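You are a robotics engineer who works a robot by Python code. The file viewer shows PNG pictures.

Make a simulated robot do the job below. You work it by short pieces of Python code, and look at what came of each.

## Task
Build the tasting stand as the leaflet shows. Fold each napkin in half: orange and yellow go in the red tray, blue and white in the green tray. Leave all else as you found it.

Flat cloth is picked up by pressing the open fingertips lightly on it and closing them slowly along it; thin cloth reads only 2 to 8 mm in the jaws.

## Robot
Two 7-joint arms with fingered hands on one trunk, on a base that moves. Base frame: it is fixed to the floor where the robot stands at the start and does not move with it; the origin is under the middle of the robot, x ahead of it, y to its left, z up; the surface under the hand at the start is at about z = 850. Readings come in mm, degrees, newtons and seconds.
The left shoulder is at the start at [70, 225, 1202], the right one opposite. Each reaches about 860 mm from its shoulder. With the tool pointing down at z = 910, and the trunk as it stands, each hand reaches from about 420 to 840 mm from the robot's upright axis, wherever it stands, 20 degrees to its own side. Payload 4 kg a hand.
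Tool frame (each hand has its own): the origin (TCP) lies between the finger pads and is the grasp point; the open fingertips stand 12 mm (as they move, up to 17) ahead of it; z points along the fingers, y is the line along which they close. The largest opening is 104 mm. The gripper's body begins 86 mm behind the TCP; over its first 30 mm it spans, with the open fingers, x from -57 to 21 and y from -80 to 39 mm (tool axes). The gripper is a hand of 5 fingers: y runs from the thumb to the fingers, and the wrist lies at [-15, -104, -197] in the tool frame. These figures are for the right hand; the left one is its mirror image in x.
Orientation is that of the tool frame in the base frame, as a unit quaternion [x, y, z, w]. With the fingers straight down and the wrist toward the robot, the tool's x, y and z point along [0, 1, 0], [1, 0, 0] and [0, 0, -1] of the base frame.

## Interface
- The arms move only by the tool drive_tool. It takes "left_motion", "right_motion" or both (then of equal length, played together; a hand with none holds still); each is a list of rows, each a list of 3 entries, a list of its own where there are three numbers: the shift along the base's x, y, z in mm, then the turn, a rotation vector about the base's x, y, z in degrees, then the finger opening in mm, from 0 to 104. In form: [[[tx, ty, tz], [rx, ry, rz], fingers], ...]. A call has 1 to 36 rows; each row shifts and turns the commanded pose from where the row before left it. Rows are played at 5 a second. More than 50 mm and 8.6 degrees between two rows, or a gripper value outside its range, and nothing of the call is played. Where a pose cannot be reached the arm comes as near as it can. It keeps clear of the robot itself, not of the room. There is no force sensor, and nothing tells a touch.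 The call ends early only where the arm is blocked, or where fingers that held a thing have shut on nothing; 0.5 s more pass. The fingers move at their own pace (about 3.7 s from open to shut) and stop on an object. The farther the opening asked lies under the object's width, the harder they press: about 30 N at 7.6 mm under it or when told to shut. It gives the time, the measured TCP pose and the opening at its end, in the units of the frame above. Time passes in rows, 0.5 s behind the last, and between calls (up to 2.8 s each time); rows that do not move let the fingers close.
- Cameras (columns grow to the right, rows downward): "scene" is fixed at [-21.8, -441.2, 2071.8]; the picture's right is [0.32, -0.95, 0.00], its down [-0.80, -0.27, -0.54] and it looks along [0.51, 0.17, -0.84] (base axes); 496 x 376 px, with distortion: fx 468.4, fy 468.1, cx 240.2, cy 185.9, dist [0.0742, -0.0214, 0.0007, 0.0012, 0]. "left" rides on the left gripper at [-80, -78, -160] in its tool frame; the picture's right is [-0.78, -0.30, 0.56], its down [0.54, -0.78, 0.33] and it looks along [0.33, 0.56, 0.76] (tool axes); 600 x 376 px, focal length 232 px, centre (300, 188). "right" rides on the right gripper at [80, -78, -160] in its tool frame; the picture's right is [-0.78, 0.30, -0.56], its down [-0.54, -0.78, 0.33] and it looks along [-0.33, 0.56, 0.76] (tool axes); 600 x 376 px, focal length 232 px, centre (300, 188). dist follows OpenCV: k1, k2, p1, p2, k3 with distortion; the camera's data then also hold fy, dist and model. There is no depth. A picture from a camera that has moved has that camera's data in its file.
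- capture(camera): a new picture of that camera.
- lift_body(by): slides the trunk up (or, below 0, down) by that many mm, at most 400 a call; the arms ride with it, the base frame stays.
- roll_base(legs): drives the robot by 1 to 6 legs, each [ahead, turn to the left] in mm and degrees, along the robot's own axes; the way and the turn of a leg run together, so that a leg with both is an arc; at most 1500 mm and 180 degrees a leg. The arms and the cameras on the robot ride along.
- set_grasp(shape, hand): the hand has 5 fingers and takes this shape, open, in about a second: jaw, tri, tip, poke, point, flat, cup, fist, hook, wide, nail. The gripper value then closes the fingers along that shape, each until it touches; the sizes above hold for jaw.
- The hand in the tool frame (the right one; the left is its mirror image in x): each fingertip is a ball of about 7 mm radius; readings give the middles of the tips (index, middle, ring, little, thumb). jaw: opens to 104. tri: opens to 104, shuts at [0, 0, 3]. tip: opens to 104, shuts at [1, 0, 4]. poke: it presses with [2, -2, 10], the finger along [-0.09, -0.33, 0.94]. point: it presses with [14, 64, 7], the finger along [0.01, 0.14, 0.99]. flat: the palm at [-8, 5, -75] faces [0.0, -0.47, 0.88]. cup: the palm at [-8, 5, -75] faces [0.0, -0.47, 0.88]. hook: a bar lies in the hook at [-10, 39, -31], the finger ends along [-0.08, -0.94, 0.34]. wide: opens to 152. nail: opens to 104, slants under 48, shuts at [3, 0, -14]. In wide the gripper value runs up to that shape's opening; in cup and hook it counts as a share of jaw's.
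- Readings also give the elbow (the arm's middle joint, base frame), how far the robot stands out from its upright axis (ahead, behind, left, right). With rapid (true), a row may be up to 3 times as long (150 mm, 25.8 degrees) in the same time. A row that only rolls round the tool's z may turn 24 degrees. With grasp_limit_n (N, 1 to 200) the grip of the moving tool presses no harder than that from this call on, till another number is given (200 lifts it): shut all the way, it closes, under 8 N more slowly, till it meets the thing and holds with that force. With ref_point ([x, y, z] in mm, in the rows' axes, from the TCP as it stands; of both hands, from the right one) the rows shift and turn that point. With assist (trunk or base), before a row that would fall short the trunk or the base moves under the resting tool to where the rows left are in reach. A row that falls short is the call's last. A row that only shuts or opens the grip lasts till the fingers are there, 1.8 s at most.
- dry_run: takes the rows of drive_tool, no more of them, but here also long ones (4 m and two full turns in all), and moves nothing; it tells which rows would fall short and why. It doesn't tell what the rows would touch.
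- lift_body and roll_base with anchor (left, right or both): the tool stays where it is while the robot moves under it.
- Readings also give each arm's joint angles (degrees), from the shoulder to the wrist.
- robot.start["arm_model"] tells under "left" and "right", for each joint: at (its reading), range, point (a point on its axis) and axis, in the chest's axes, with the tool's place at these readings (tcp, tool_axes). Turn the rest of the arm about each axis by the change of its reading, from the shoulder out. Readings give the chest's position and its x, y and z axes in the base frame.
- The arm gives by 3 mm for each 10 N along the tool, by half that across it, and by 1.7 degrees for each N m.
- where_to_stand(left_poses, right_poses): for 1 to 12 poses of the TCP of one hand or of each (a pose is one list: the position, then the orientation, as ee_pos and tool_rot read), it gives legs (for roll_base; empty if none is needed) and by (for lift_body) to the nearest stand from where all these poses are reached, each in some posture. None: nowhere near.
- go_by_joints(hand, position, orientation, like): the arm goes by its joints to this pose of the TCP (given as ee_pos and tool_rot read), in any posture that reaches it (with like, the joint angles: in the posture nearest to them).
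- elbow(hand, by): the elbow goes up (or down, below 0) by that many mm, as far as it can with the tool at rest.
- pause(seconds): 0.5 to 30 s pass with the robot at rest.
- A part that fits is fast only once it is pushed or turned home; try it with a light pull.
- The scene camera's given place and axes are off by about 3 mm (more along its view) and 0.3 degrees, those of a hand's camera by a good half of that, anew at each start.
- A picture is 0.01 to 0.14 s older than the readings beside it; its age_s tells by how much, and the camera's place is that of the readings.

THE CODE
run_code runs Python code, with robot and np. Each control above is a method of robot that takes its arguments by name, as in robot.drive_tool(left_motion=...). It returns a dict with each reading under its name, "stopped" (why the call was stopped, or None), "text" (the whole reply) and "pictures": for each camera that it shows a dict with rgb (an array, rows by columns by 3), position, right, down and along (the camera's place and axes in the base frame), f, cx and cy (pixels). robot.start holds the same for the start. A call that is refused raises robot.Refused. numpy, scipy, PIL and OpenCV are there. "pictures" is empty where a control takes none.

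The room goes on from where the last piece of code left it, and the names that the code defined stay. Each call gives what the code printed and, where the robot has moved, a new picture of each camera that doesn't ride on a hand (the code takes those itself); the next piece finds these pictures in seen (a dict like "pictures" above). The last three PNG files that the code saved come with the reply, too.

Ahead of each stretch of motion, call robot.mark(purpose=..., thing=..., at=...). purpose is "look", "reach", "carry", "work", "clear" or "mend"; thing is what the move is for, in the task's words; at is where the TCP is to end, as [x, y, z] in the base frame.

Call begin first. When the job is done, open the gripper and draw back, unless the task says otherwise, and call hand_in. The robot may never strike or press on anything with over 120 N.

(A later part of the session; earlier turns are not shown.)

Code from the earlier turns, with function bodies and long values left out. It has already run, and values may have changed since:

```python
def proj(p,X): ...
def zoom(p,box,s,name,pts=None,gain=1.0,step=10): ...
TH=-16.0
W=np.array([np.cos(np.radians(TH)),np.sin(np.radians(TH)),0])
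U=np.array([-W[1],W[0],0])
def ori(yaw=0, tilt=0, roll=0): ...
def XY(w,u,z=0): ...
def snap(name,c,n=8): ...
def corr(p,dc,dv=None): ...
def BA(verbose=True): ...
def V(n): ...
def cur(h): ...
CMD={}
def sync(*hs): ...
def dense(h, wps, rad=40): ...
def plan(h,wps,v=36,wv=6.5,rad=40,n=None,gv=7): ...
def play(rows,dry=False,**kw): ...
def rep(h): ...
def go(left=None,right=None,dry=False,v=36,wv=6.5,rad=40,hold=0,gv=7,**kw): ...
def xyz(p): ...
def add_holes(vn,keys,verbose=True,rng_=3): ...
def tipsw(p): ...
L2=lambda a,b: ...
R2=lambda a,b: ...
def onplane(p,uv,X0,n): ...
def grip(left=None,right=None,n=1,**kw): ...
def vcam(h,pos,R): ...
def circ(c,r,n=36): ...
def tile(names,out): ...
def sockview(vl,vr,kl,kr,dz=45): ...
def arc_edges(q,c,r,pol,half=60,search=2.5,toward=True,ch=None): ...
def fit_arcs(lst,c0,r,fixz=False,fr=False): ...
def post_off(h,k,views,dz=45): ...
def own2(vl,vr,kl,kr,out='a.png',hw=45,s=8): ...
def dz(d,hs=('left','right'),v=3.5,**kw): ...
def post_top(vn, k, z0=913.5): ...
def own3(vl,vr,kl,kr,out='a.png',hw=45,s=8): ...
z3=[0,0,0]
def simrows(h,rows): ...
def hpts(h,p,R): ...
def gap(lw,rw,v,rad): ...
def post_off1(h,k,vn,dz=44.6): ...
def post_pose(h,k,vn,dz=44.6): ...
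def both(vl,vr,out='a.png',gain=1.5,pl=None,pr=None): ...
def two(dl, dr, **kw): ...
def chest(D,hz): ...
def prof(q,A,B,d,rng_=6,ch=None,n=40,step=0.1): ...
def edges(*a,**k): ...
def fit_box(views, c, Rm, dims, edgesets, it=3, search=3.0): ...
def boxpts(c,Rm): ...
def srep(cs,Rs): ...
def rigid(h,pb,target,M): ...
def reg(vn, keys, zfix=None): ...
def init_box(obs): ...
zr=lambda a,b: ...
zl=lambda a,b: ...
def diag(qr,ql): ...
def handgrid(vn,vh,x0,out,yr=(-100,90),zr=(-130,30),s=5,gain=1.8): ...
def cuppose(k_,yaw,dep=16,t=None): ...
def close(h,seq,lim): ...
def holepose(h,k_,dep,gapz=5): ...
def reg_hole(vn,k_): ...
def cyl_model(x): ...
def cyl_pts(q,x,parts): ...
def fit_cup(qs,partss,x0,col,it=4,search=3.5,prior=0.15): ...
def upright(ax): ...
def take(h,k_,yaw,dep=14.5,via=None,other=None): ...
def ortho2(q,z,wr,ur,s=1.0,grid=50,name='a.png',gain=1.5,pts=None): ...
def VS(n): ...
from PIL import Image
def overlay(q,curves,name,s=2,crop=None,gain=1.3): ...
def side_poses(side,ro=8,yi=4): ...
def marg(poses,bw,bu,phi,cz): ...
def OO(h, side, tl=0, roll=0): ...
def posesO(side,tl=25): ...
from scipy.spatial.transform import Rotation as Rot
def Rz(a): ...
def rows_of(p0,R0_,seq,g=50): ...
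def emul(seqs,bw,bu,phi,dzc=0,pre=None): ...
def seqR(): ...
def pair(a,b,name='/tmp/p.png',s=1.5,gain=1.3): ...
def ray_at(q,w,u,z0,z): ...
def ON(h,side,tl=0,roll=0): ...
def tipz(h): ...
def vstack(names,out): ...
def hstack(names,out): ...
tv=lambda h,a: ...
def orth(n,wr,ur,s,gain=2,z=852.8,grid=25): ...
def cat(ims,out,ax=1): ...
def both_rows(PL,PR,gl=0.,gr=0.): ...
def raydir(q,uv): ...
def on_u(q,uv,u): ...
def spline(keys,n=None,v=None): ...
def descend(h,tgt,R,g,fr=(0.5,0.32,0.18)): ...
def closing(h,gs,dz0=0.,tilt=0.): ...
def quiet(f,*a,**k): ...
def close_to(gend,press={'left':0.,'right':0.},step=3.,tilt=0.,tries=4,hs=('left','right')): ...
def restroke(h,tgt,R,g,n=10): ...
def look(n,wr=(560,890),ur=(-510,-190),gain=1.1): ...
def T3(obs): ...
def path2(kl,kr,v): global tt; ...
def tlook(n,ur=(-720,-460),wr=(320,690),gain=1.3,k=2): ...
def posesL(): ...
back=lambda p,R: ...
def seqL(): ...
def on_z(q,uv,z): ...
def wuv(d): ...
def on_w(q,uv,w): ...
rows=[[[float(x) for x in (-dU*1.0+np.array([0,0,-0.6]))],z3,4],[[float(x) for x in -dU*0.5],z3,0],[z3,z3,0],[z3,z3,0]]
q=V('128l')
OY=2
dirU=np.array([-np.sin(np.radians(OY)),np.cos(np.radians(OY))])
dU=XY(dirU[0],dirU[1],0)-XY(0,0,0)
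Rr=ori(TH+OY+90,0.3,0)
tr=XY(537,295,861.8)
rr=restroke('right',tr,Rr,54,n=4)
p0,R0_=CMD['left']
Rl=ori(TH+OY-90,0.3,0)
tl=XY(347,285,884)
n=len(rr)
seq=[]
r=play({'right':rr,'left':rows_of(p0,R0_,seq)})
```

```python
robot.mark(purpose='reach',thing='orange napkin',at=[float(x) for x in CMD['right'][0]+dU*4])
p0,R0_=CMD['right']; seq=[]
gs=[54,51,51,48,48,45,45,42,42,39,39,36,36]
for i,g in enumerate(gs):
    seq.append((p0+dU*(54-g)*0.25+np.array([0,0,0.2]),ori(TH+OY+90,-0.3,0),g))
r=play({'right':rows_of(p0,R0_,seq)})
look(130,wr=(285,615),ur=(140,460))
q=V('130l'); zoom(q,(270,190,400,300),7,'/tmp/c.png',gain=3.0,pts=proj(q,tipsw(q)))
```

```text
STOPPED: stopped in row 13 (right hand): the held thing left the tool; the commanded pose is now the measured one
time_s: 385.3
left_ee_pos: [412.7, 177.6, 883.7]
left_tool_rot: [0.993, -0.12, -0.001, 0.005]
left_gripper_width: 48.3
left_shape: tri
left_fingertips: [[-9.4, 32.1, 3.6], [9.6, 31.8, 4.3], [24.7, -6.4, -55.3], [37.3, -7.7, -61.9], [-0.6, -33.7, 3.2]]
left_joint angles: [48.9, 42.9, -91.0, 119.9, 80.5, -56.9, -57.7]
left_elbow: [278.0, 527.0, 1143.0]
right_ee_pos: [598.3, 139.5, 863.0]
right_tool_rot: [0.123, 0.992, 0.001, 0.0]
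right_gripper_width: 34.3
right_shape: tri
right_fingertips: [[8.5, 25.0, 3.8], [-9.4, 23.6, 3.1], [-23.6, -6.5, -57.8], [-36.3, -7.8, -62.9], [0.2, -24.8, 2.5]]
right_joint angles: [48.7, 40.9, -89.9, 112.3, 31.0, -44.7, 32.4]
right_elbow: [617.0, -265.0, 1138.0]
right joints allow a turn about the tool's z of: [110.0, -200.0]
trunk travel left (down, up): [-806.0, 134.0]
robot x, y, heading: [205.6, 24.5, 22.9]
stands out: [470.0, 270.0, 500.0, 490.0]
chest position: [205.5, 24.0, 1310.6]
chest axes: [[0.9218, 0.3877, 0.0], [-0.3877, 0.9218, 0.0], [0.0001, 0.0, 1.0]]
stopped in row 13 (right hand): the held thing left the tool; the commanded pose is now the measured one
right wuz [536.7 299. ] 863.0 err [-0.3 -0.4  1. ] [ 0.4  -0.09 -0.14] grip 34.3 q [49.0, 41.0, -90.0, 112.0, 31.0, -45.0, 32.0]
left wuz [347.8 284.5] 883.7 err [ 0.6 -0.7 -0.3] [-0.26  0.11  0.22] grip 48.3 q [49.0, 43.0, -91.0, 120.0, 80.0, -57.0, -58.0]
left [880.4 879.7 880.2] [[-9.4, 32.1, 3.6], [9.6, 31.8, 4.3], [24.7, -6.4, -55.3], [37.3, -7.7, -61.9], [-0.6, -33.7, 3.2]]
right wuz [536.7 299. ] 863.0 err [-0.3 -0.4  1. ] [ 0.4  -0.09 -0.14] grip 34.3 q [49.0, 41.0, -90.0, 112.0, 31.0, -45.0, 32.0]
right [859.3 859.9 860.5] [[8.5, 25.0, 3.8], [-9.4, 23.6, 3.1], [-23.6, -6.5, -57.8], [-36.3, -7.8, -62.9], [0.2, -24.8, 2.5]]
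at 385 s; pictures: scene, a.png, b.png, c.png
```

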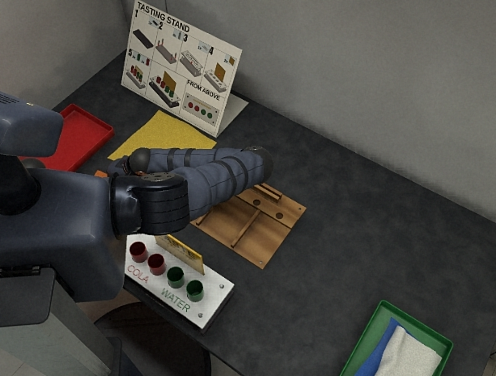

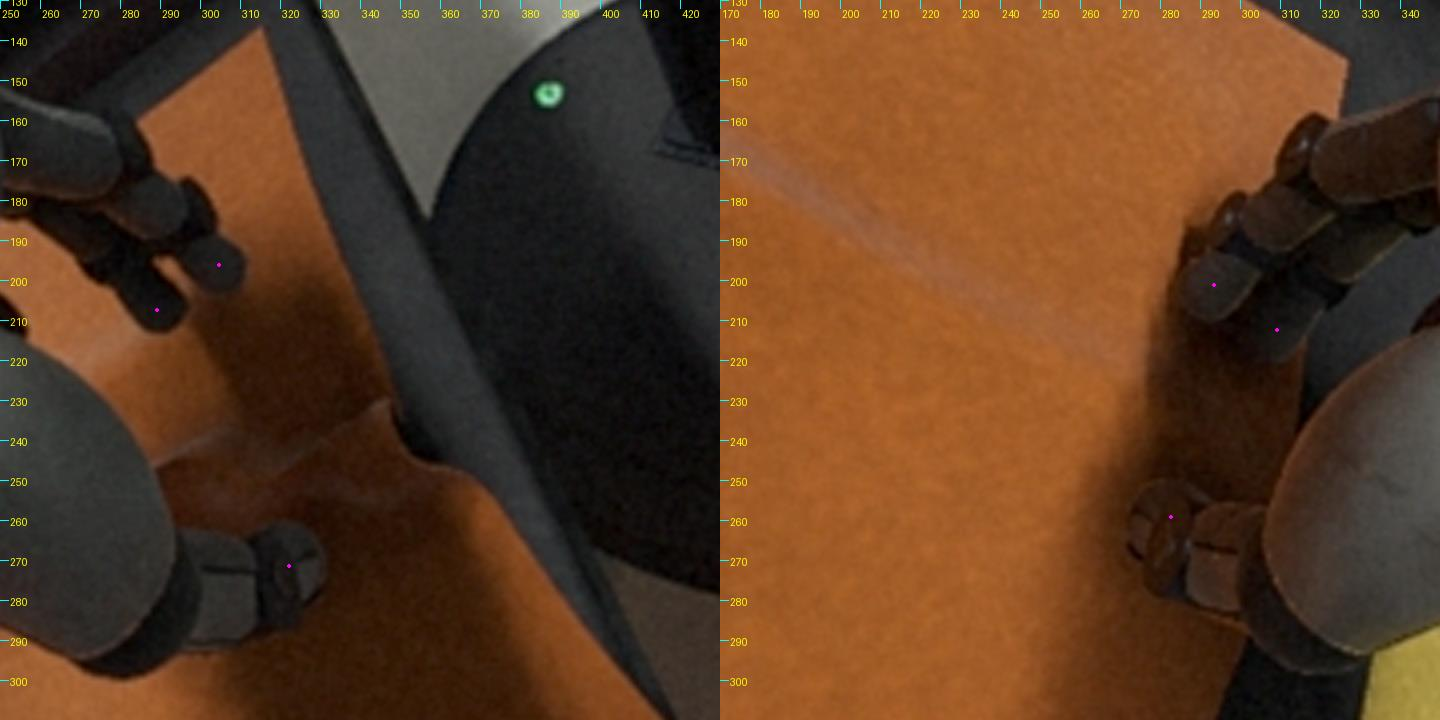

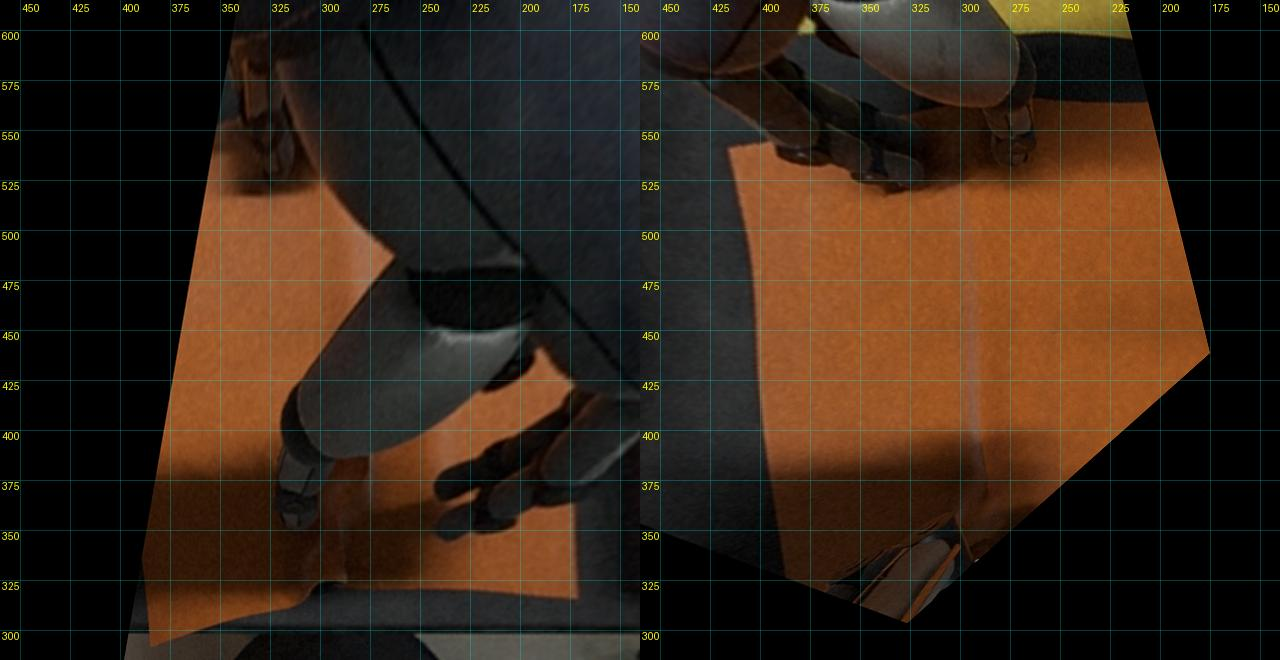

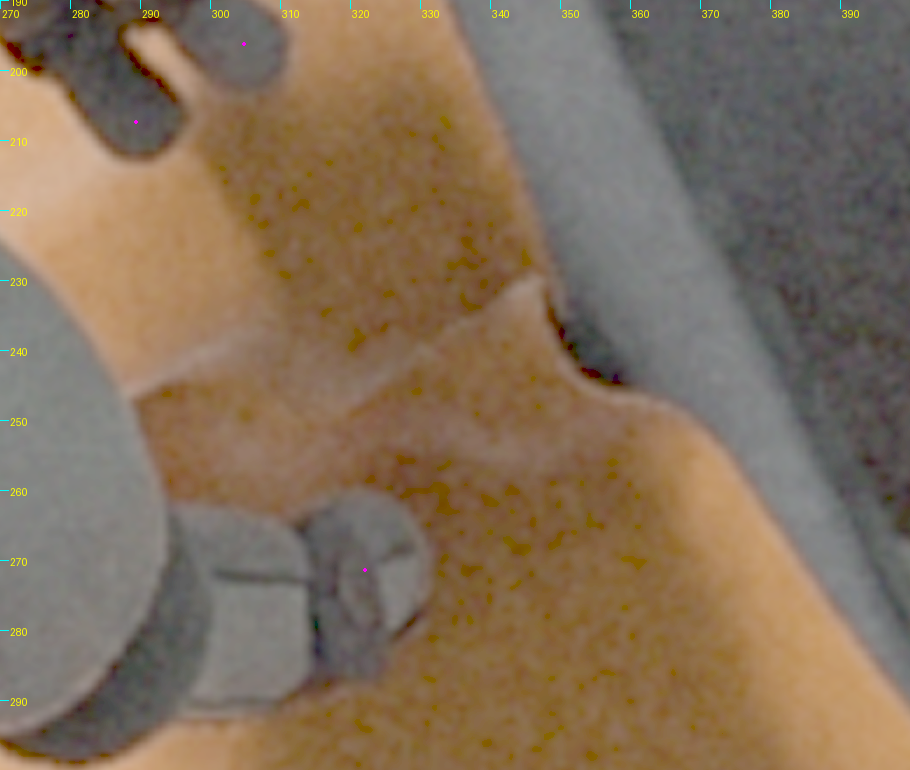

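```python
sync('right')
p0,R0_=CMD['right']; Rr=ori(TH+OY+90,0.0,0)
robot.mark(purpose='reach',thing='orange napkin',at=[float(x) for x in XY(537,298,862)])
seq=[]
gs=[40,33,30,27,24,21,18,18]
for i,g in enumerate(gs):
    seq.append((XY(537,299-0.15*i,862.0),Rr,g))
r=play({'right':rows_of(p0,R0_,seq)})
look(131,wr=(285,615),ur=(140,460))
q=V('131r'); zoom(q,(230,170,360,290),7,'/tmp/c.png',gain=3.0,pts=proj(q,tipsw(q)))
```

```text
right wuz [537.4 298.5] 862.2 err [0.6 0.4 0.2] [ 0.   -0.   -0.14] grip 14.1 q [49.0, 41.0, -90.0, 112.0, 31.0, -44.0, 32.0]
left wuz [347.7 284.6] 883.7 err [ 0.6 -0.6 -0.3] [-0.26  0.11  0.22] grip 48.3 q [49.0, 43.0, -91.0, 120.0, 80.0, -57.0, -58.0]
left [880.4 879.7 880.2] [[-9.4, 32.1, 3.6], [9.6, 31.8, 4.3], [24.7, -6.4, -55.3], [37.3, -7.7, -61.9], [-0.6, -33.7, 3.2]]
right wuz [537.4 298.5] 862.2 err [0.6 0.4 0.2] [ 0.   -0.   -0.14] grip 14.1 q [49.0, 41.0, -90.0, 112.0, 31.0, -44.0, 32.0]
right [859.4 858.7 861. ] [[7.8, 11.1, 2.8], [-8.6, 11.8, 3.5], [-25.0, -7.0, -63.2], [-35.7, -7.5, -69.1], [1.2, -8.1, 1.2]]
at 388 s; pictures: scene, a.png, b.png, c.png
```

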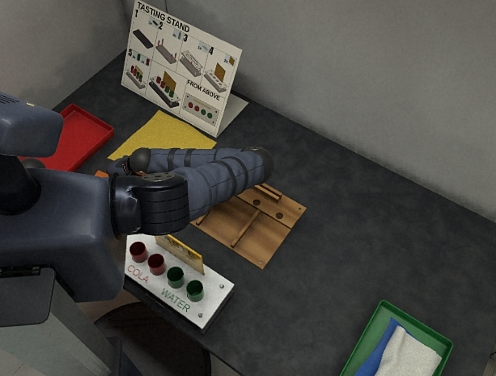

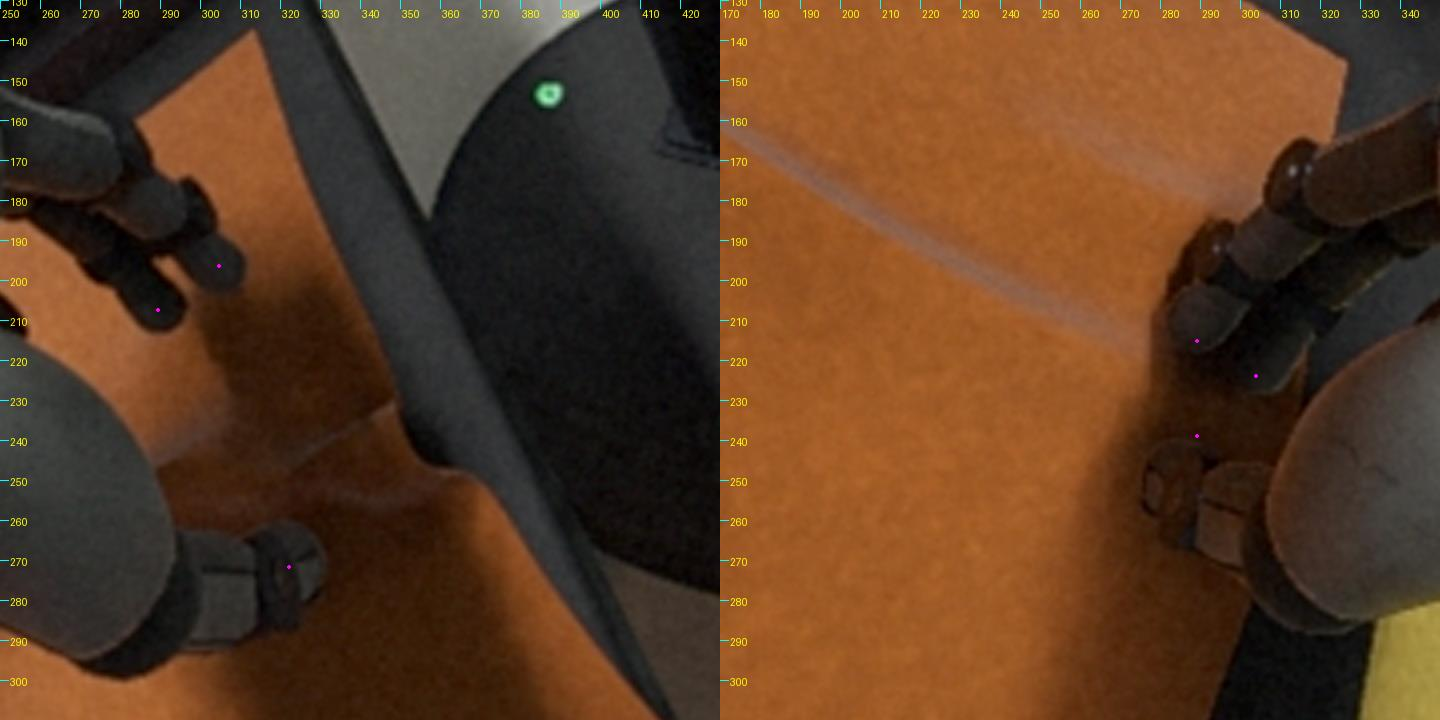

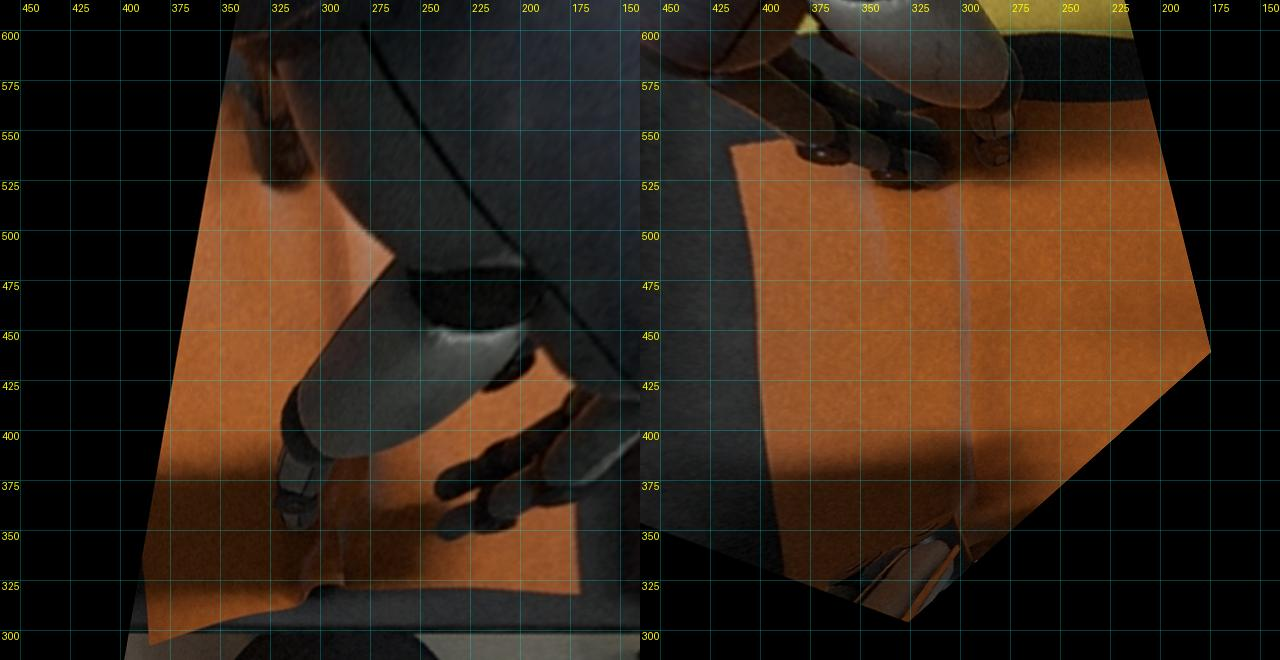

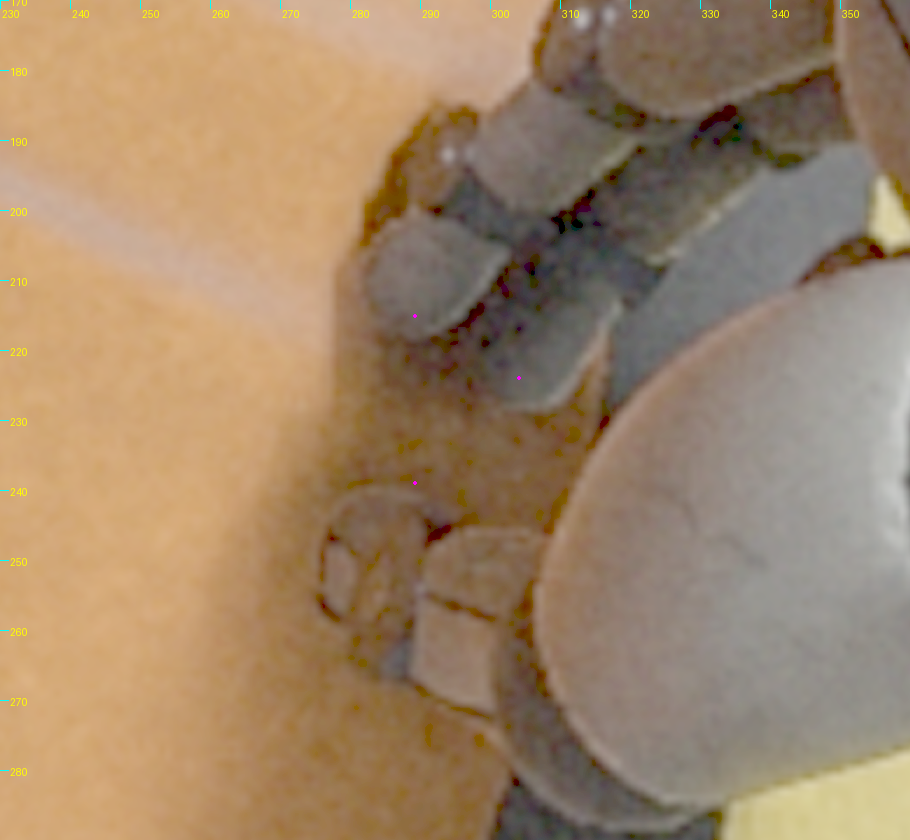

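```python
r=robot.capture(camera='right'); print(r['text'][:1200])
```

```text
taken
at 388 s; pictures: none, as the robot has not moved
```

```python
p0,R0_=CMD['right']
robot.mark(purpose='reach',thing='orange napkin',at=[float(x) for x in XY(537,299,861.2)])
seq=[(XY(537,298.2,861.4),ori(TH+OY+90,0.8,0),15),(XY(537,298.5,861.3),ori(TH+OY+90,1.4,0),12),(XY(537,299,861.2),ori(TH+OY+90,2,0),0)]+[(XY(537,299,861.2),ori(TH+OY+90,2,0),0)]*3
r=play({'right':rows_of(p0,R0_,seq)},grasp_limit_n=12)
look(132,wr=(285,615),ur=(140,460))
q=V('132r'); zoom(q,(230,170,360,290),7,'/tmp/c.png',gain=3.0,pts=proj(q,tipsw(q)))
```

```text
right wuz [537.7 300.2] 862.7 err [1.  1.  1.5] [ 0.08  0.01 -0.14] grip 7.8 q [48.0, 42.0, -89.0, 112.0, 29.0, -42.0, 33.0]
left wuz [347.7 284.6] 883.6 err [ 0.6 -0.6 -0.4] [-0.26  0.11  0.22] grip 48.3 q [49.0, 43.0, -91.0, 120.0, 80.0, -57.0, -58.0]
left [880.3 879.6 880.1] [[-9.4, 32.1, 3.6], [9.6, 31.8, 4.3], [24.7, -6.4, -55.3], [37.3, -7.7, -61.9], [-0.6, -33.7, 3.2]]
right wuz [537.7 300.2] 862.7 err [1.  1.  1.5] [ 0.08  0.01 -0.14] grip 7.8 q [48.0, 42.0, -89.0, 112.0, 29.0, -42.0, 33.0]
right [859.7 862.1 863.8] [[8.2, 9.0, 3.3], [-9.7, 5.6, 0.8], [-24.5, -5.7, -65.0], [-37.4, -4.6, -69.6], [1.7, -1.0, -1.1]]
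at 390 s; pictures: scene, a.png, b.png, c.png
```

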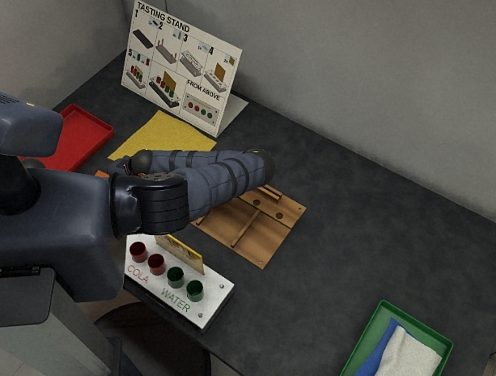

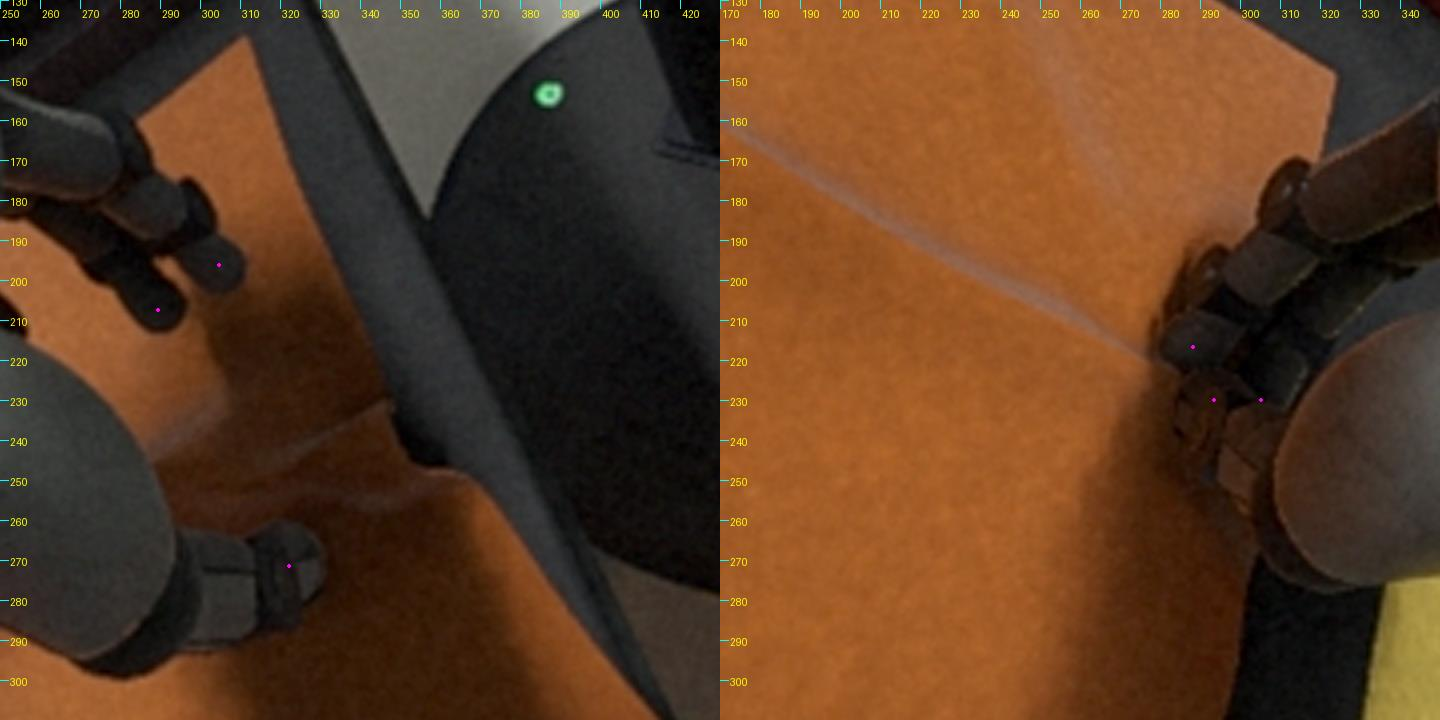

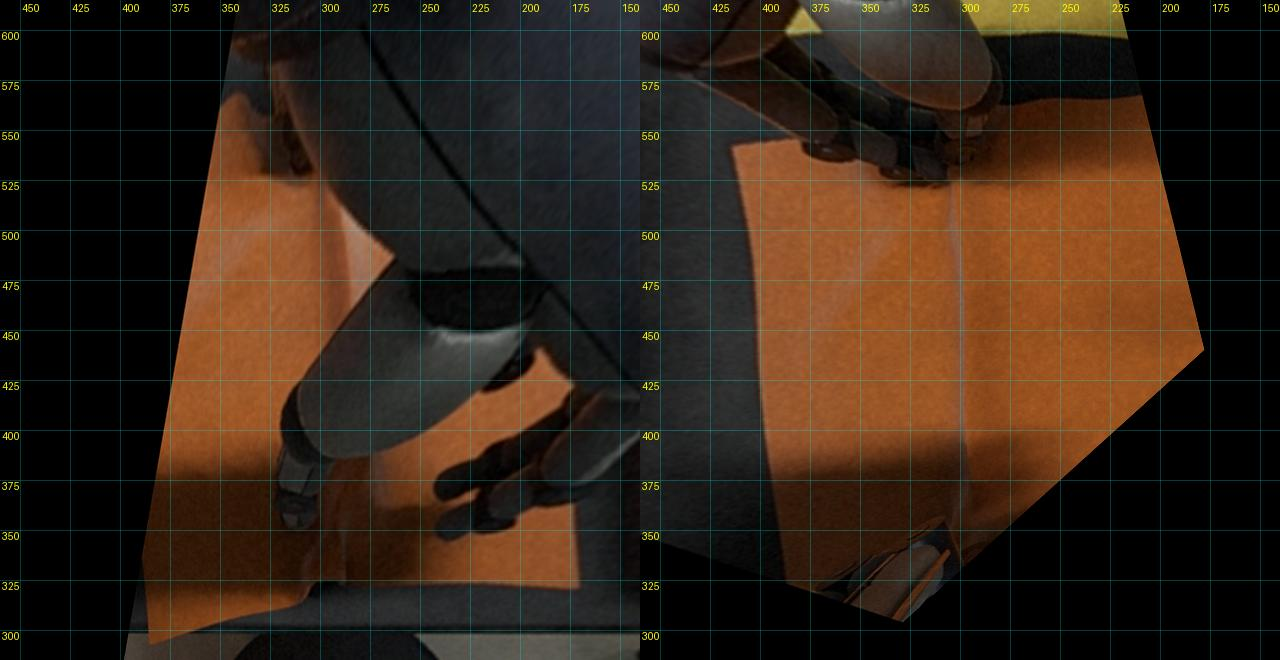

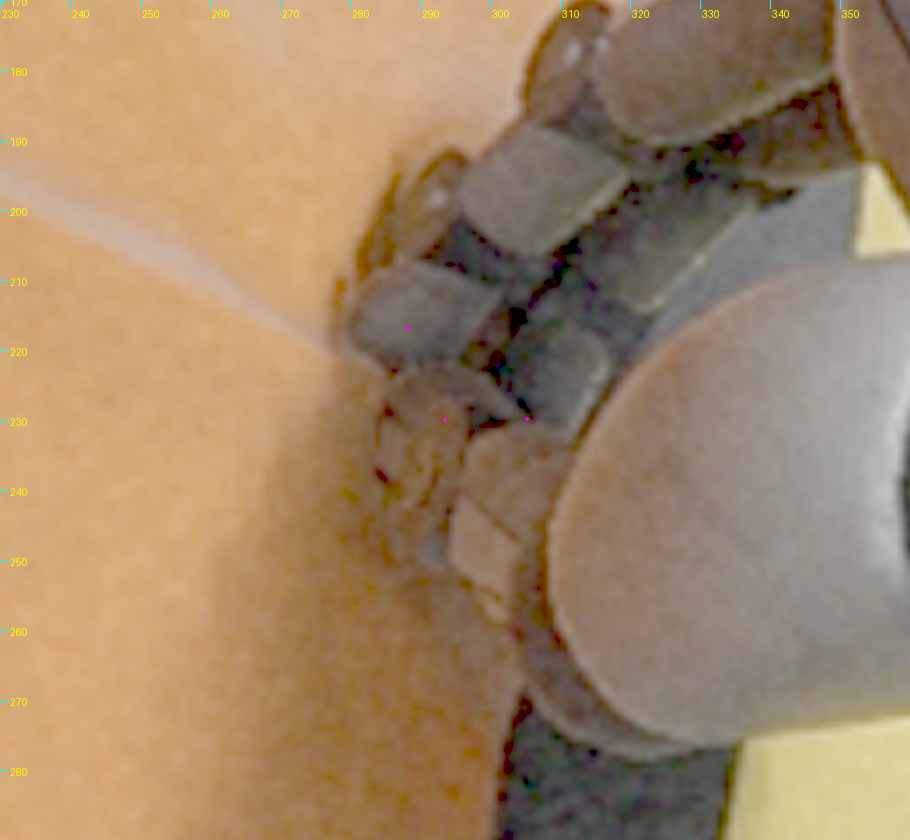

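```python
p0,R0_=CMD['right']
robot.mark(purpose='work',thing='orange napkin',at=[float(x) for x in p0+[0,0,17]])
seq=[(p0+[0,0,z],R0_,0) for z in (2,5,9,13,17)]
r=play({'right':rows_of(p0,R0_,seq)})
look(133,wr=(285,615),ur=(140,460))
q=V('133r'); zoom(q,(230,170,360,290),7,'/tmp/c.png',gain=3.0,pts=proj(q,tipsw(q)))
```

```text
right wuz [537.1 299.8] 878.1 err [ 0.3  0.8 -0.1] [-0.15  0.04 -0.14] grip 0.0 q [49.0, 42.0, -89.0, 115.0, 31.0, -44.0, 33.0]
left wuz [347.7 284.6] 883.7 err [ 0.6 -0.6 -0.3] [-0.26  0.11  0.22] grip 48.3 q [49.0, 43.0, -91.0, 120.0, 80.0, -57.0, -58.0]
left [880.4 879.7 880.2] [[-9.4, 32.1, 3.6], [9.6, 31.8, 4.3], [24.7, -6.4, -55.3], [37.3, -7.7, -61.9], [-0.6, -33.7, 3.2]]
right wuz [537.1 299.8] 878.1 err [ 0.3  0.8 -0.1] [-0.15  0.04 -0.14] grip 0.0 q [49.0, 42.0, -89.0, 115.0, 31.0, -44.0, 33.0]
right [874.1 874.4 876. ] [[8.7, 6.9, 4.2], [-9.4, 6.3, 3.9], [-25.0, -7.3, -57.6], [-35.9, -7.7, -62.5], [1.4, -5.6, 1.9]]
at 392 s; pictures: scene, a.png, b.png, c.png
```

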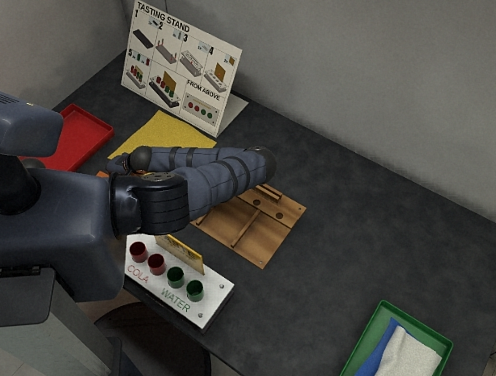

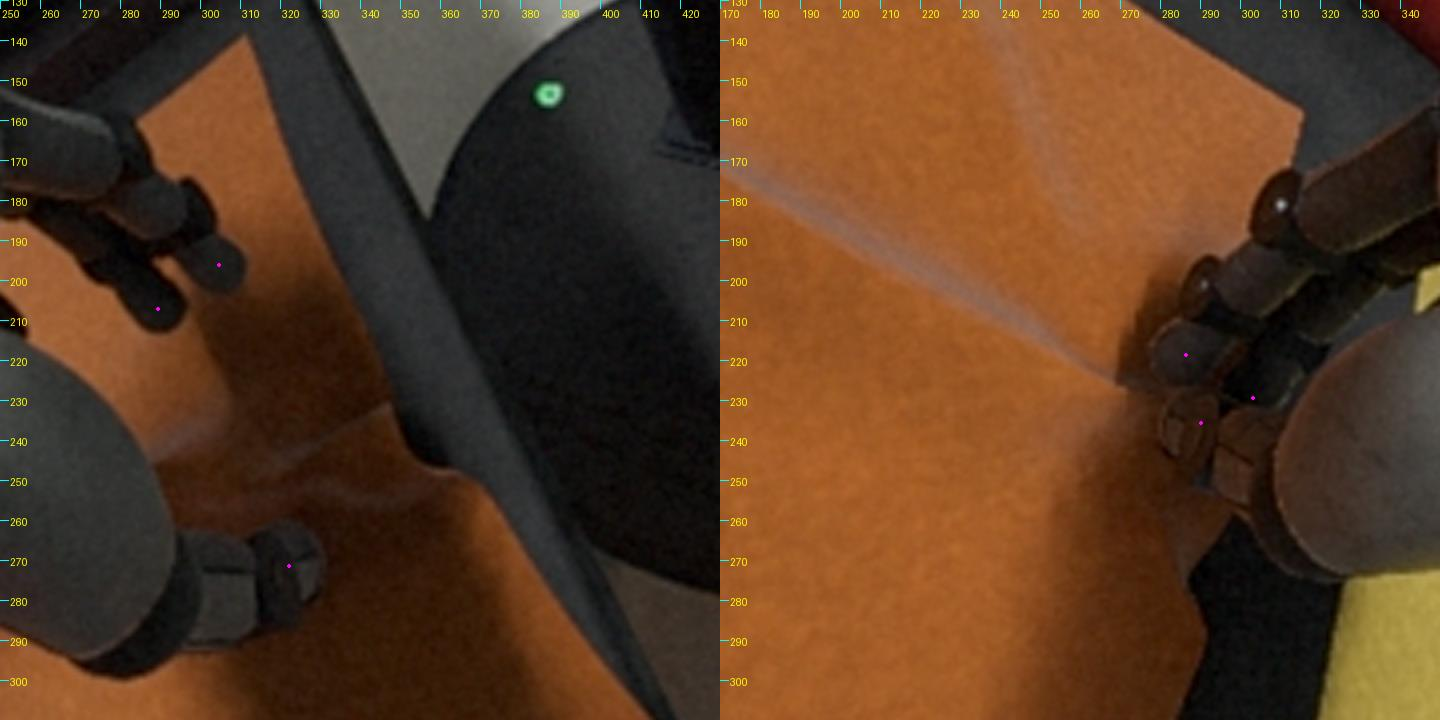

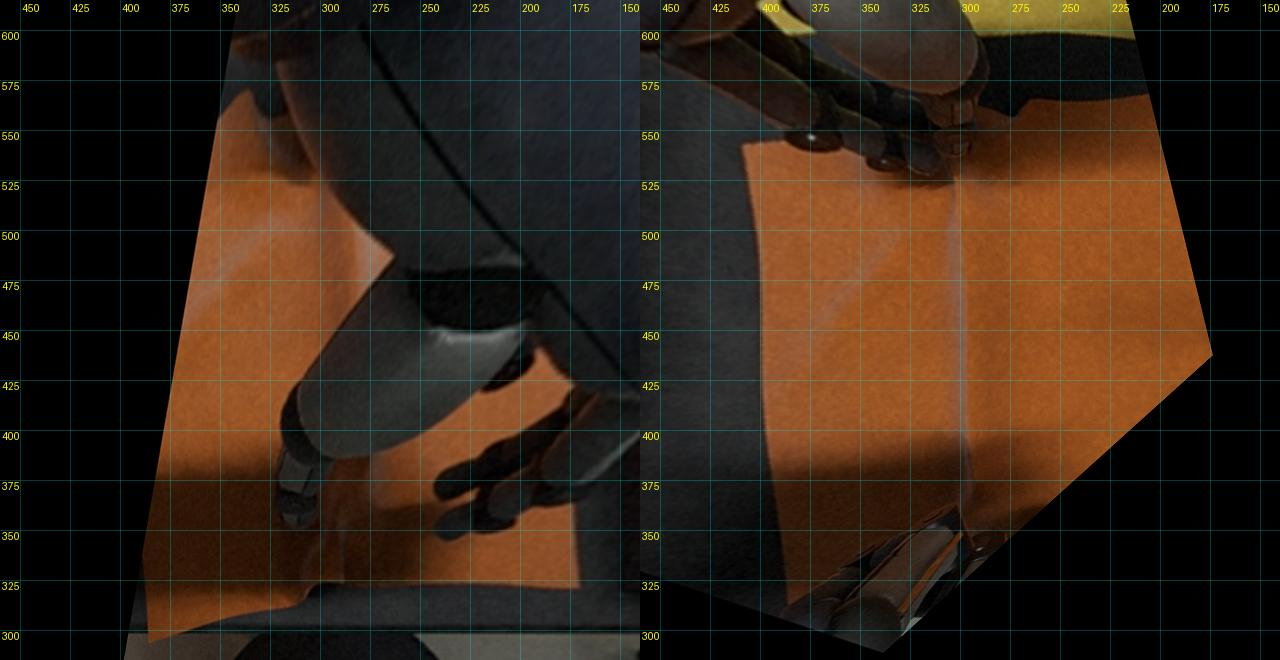

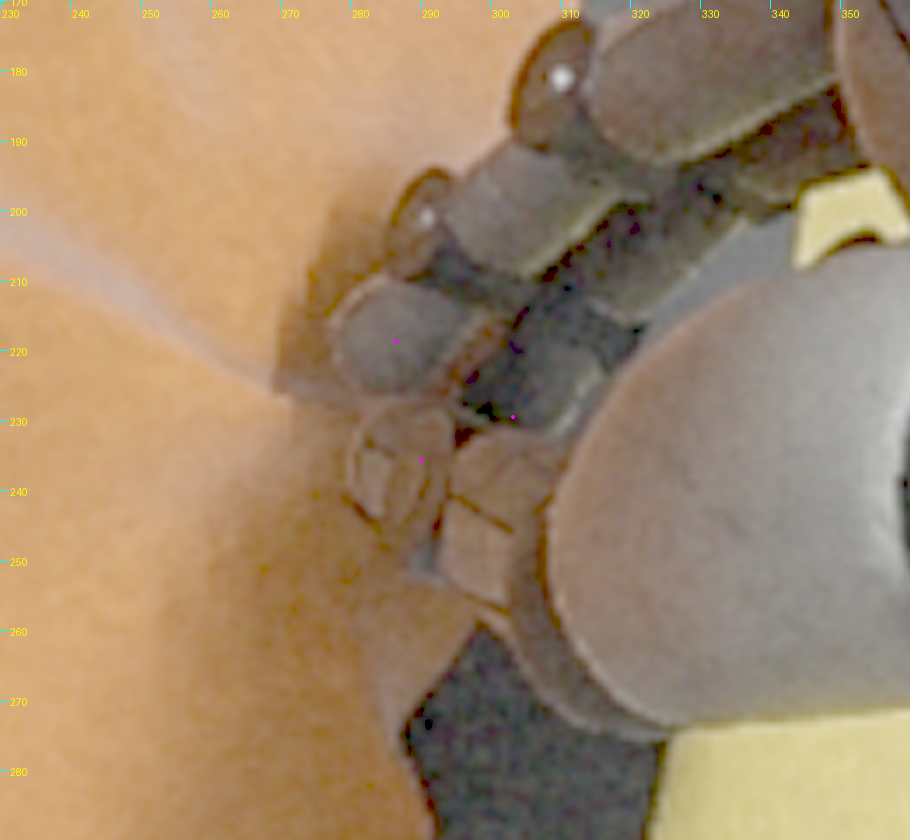

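```python
snap('133l','left',8); snap('133r','right',8)
tr_=tipsw(V('133r'))
print(proj(V('133l'),tr_))
zoom(V('132l'),(130,290,250,376),7,'/tmp/w/t0.jpg',gain=1.8)
zoom(V('133l'),(130,290,250,376),7,'/tmp/w/t1.jpg',gain=1.8,pts=proj(V('133l'),tr_))
cat([Image.open('/tmp/w/t0.jpg'),Image.open('/tmp/w/t1.jpg')],'/tmp/a.png',1)
pair('133l','133r',gain=1.5)
```

```text
[[183.56462414 324.15318674]
 [173.4204371  328.94374755]
 [103.39085117 323.80549674]
 [ 91.99814701 327.38974283]
 [177.95786037 314.05491642]]
at 392 s; pictures: a.png, p.png
```

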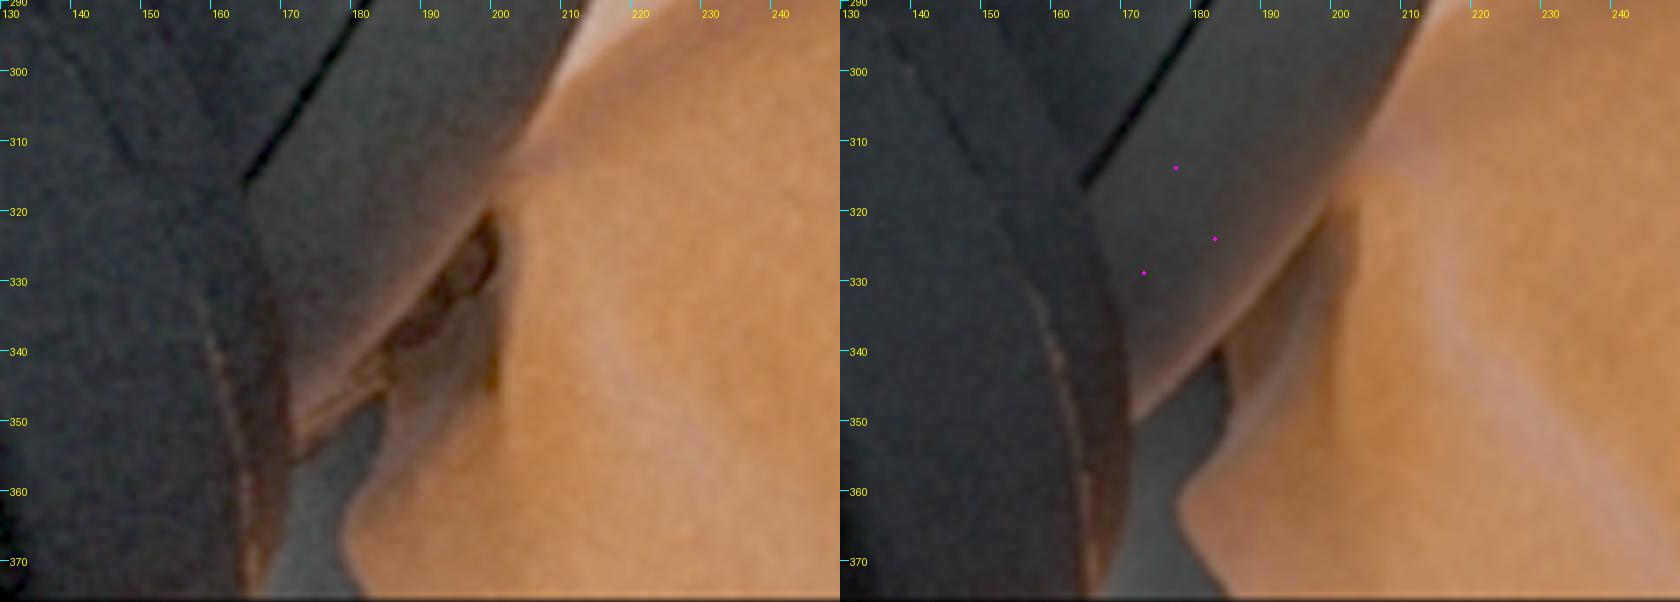

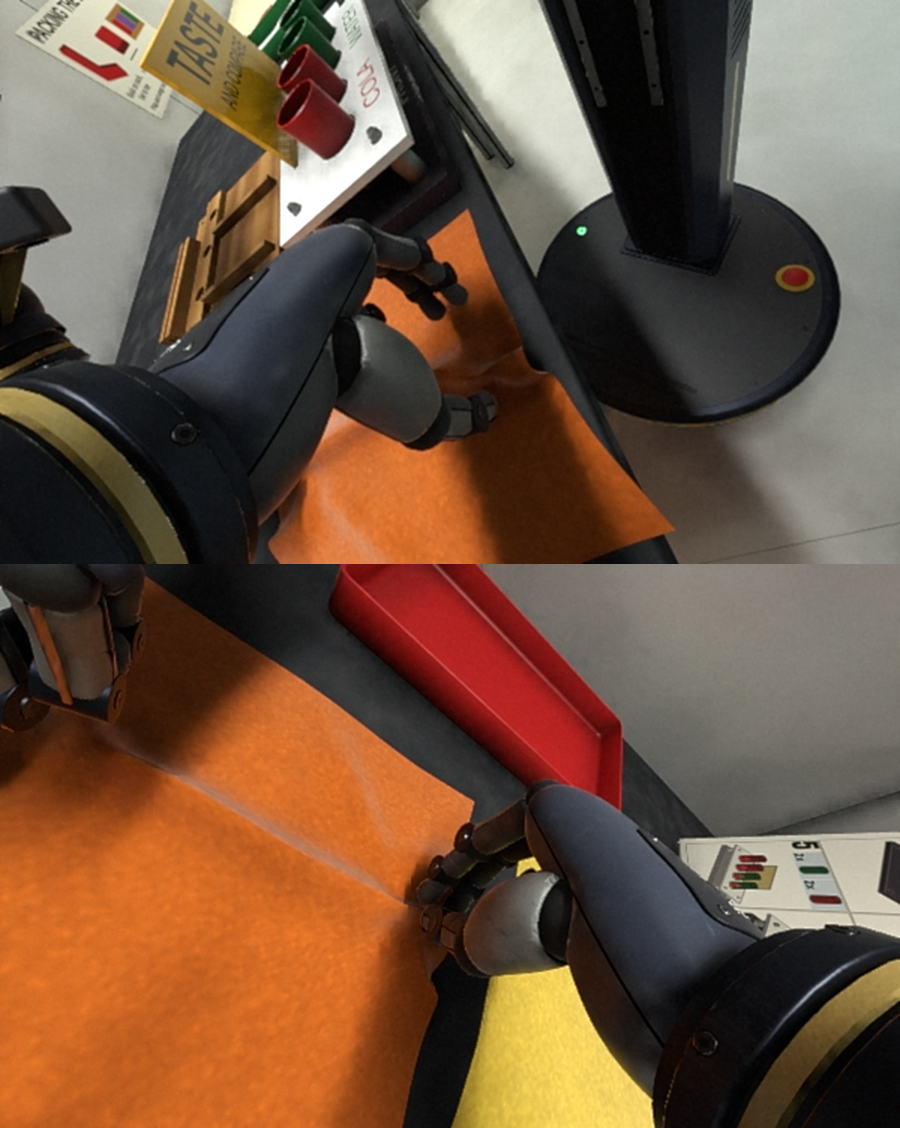

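```python
p0,R0_=CMD['left']; Rl=ori(TH+OY-90,0.6,0); tl=XY(376,287,861.6)
robot.mark(purpose='reach',thing='orange napkin',at=[float(x) for x in tl])
seq=[(XY(358,286,884),Rl,44),(XY(370,286.6,881),Rl,39),(XY(375,287,875),Rl,35),(XY(376,287,868),Rl,35),(XY(376,287,864),Rl,35),(tl,Rl,35),(tl,Rl,35)]
for g in (32,29,26,23,20,20): seq.append((tl,Rl,g))
r=play({'left':rows_of(p0,R0_,seq)})
look(134,wr=(285,615),ur=(140,460))
q=V('134l'); zoom(q,(250,180,390,300),7,'/tmp/c.png',gain=3.0,pts=proj(q,tipsw(q)))
```

```text
STOPPED: stopped in row 1 (right hand): the held thing left the tool; the commanded pose is now the measured one
time_s: 392.0
left_ee_pos: [412.8, 177.8, 883.6]
left_tool_rot: [0.993, -0.12, -0.001, 0.005]
left_gripper_width: 46.9
left_shape: tri
left_fingertips: [[-9.2, 30.9, 3.6], [9.2, 31.5, 4.4], [25.7, -7.0, -56.0], [37.3, -7.7, -61.9], [0.1, -31.3, 2.8]]
left_joint angles: [48.9, 42.9, -91.0, 119.9, 80.5, -56.9, -57.8]
left_elbow: [278.0, 527.0, 1143.0]
right_ee_pos: [598.8, 140.1, 878.0]
right_tool_rot: [0.123, 0.992, 0.016, 0.002]
right_gripper_width: 0.0
right_shape: tri
right_fingertips: [[8.0, 4.7, 4.4], [-9.1, 3.5, 4.2], [-25.2, -6.4, -56.2], [-36.4, -8.1, -62.0], [0.1, -5.1, 3.2]]
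right_joint angles: [48.8, 42.4, -88.8, 114.7, 30.6, -44.5, 32.8]
right_elbow: [616.0, -272.0, 1141.0]
left joints allow a turn about the tool's z of: [210.0, -190.0]
trunk travel left (down, up): [-806.0, 134.0]
robot x, y, heading: [205.6, 24.5, 22.9]
stands out: [470.0, 270.0, 500.0, 500.0]
chest position: [205.5, 24.1, 1310.6]
chest axes: [[0.9218, 0.3877, -0.0001], [-0.3877, 0.9218, 0.0], [0.0001, 0.0, 1.0]]
stopped in row 1 (right hand): the held thing left the tool; the commanded pose is now the measured one
left wuz [347.8 284.7] 883.6 err [-27.7   5.6  22. ] [0.03 0.04 0.22] grip 46.9 q [49.0, 43.0, -91.0, 120.0, 80.0, -57.0, -58.0]
left wuz [347.8 284.7] 883.6 err [-27.7   5.6  22. ] [0.03 0.04 0.22] grip 46.9 q [49.0, 43.0, -91.0, 120.0, 80.0, -57.0, -58.0]
left [880.3 879.5 880.5] [[-9.2, 30.9, 3.6], [9.2, 31.5, 4.4], [25.7, -7.0, -56.0], [37.3, -7.7, -61.9], [0.1, -31.3, 2.8]]
right wuz [537.  299.7] 878.0 err [ 0.2  0.7 -0.2] [-0.15  0.04 -0.14] grip 0.0 q [49.0, 42.0, -89.0, 115.0, 31.0, -44.0, 33.0]
right [873.8 873.9 874.6] [[8.0, 4.7, 4.4], [-9.1, 3.5, 4.2], [-25.2, -6.4, -56.2], [-36.4, -8.1, -62.0], [0.1, -5.1, 3.2]]
at 392 s; pictures: scene, a.png, b.png, c.png
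```

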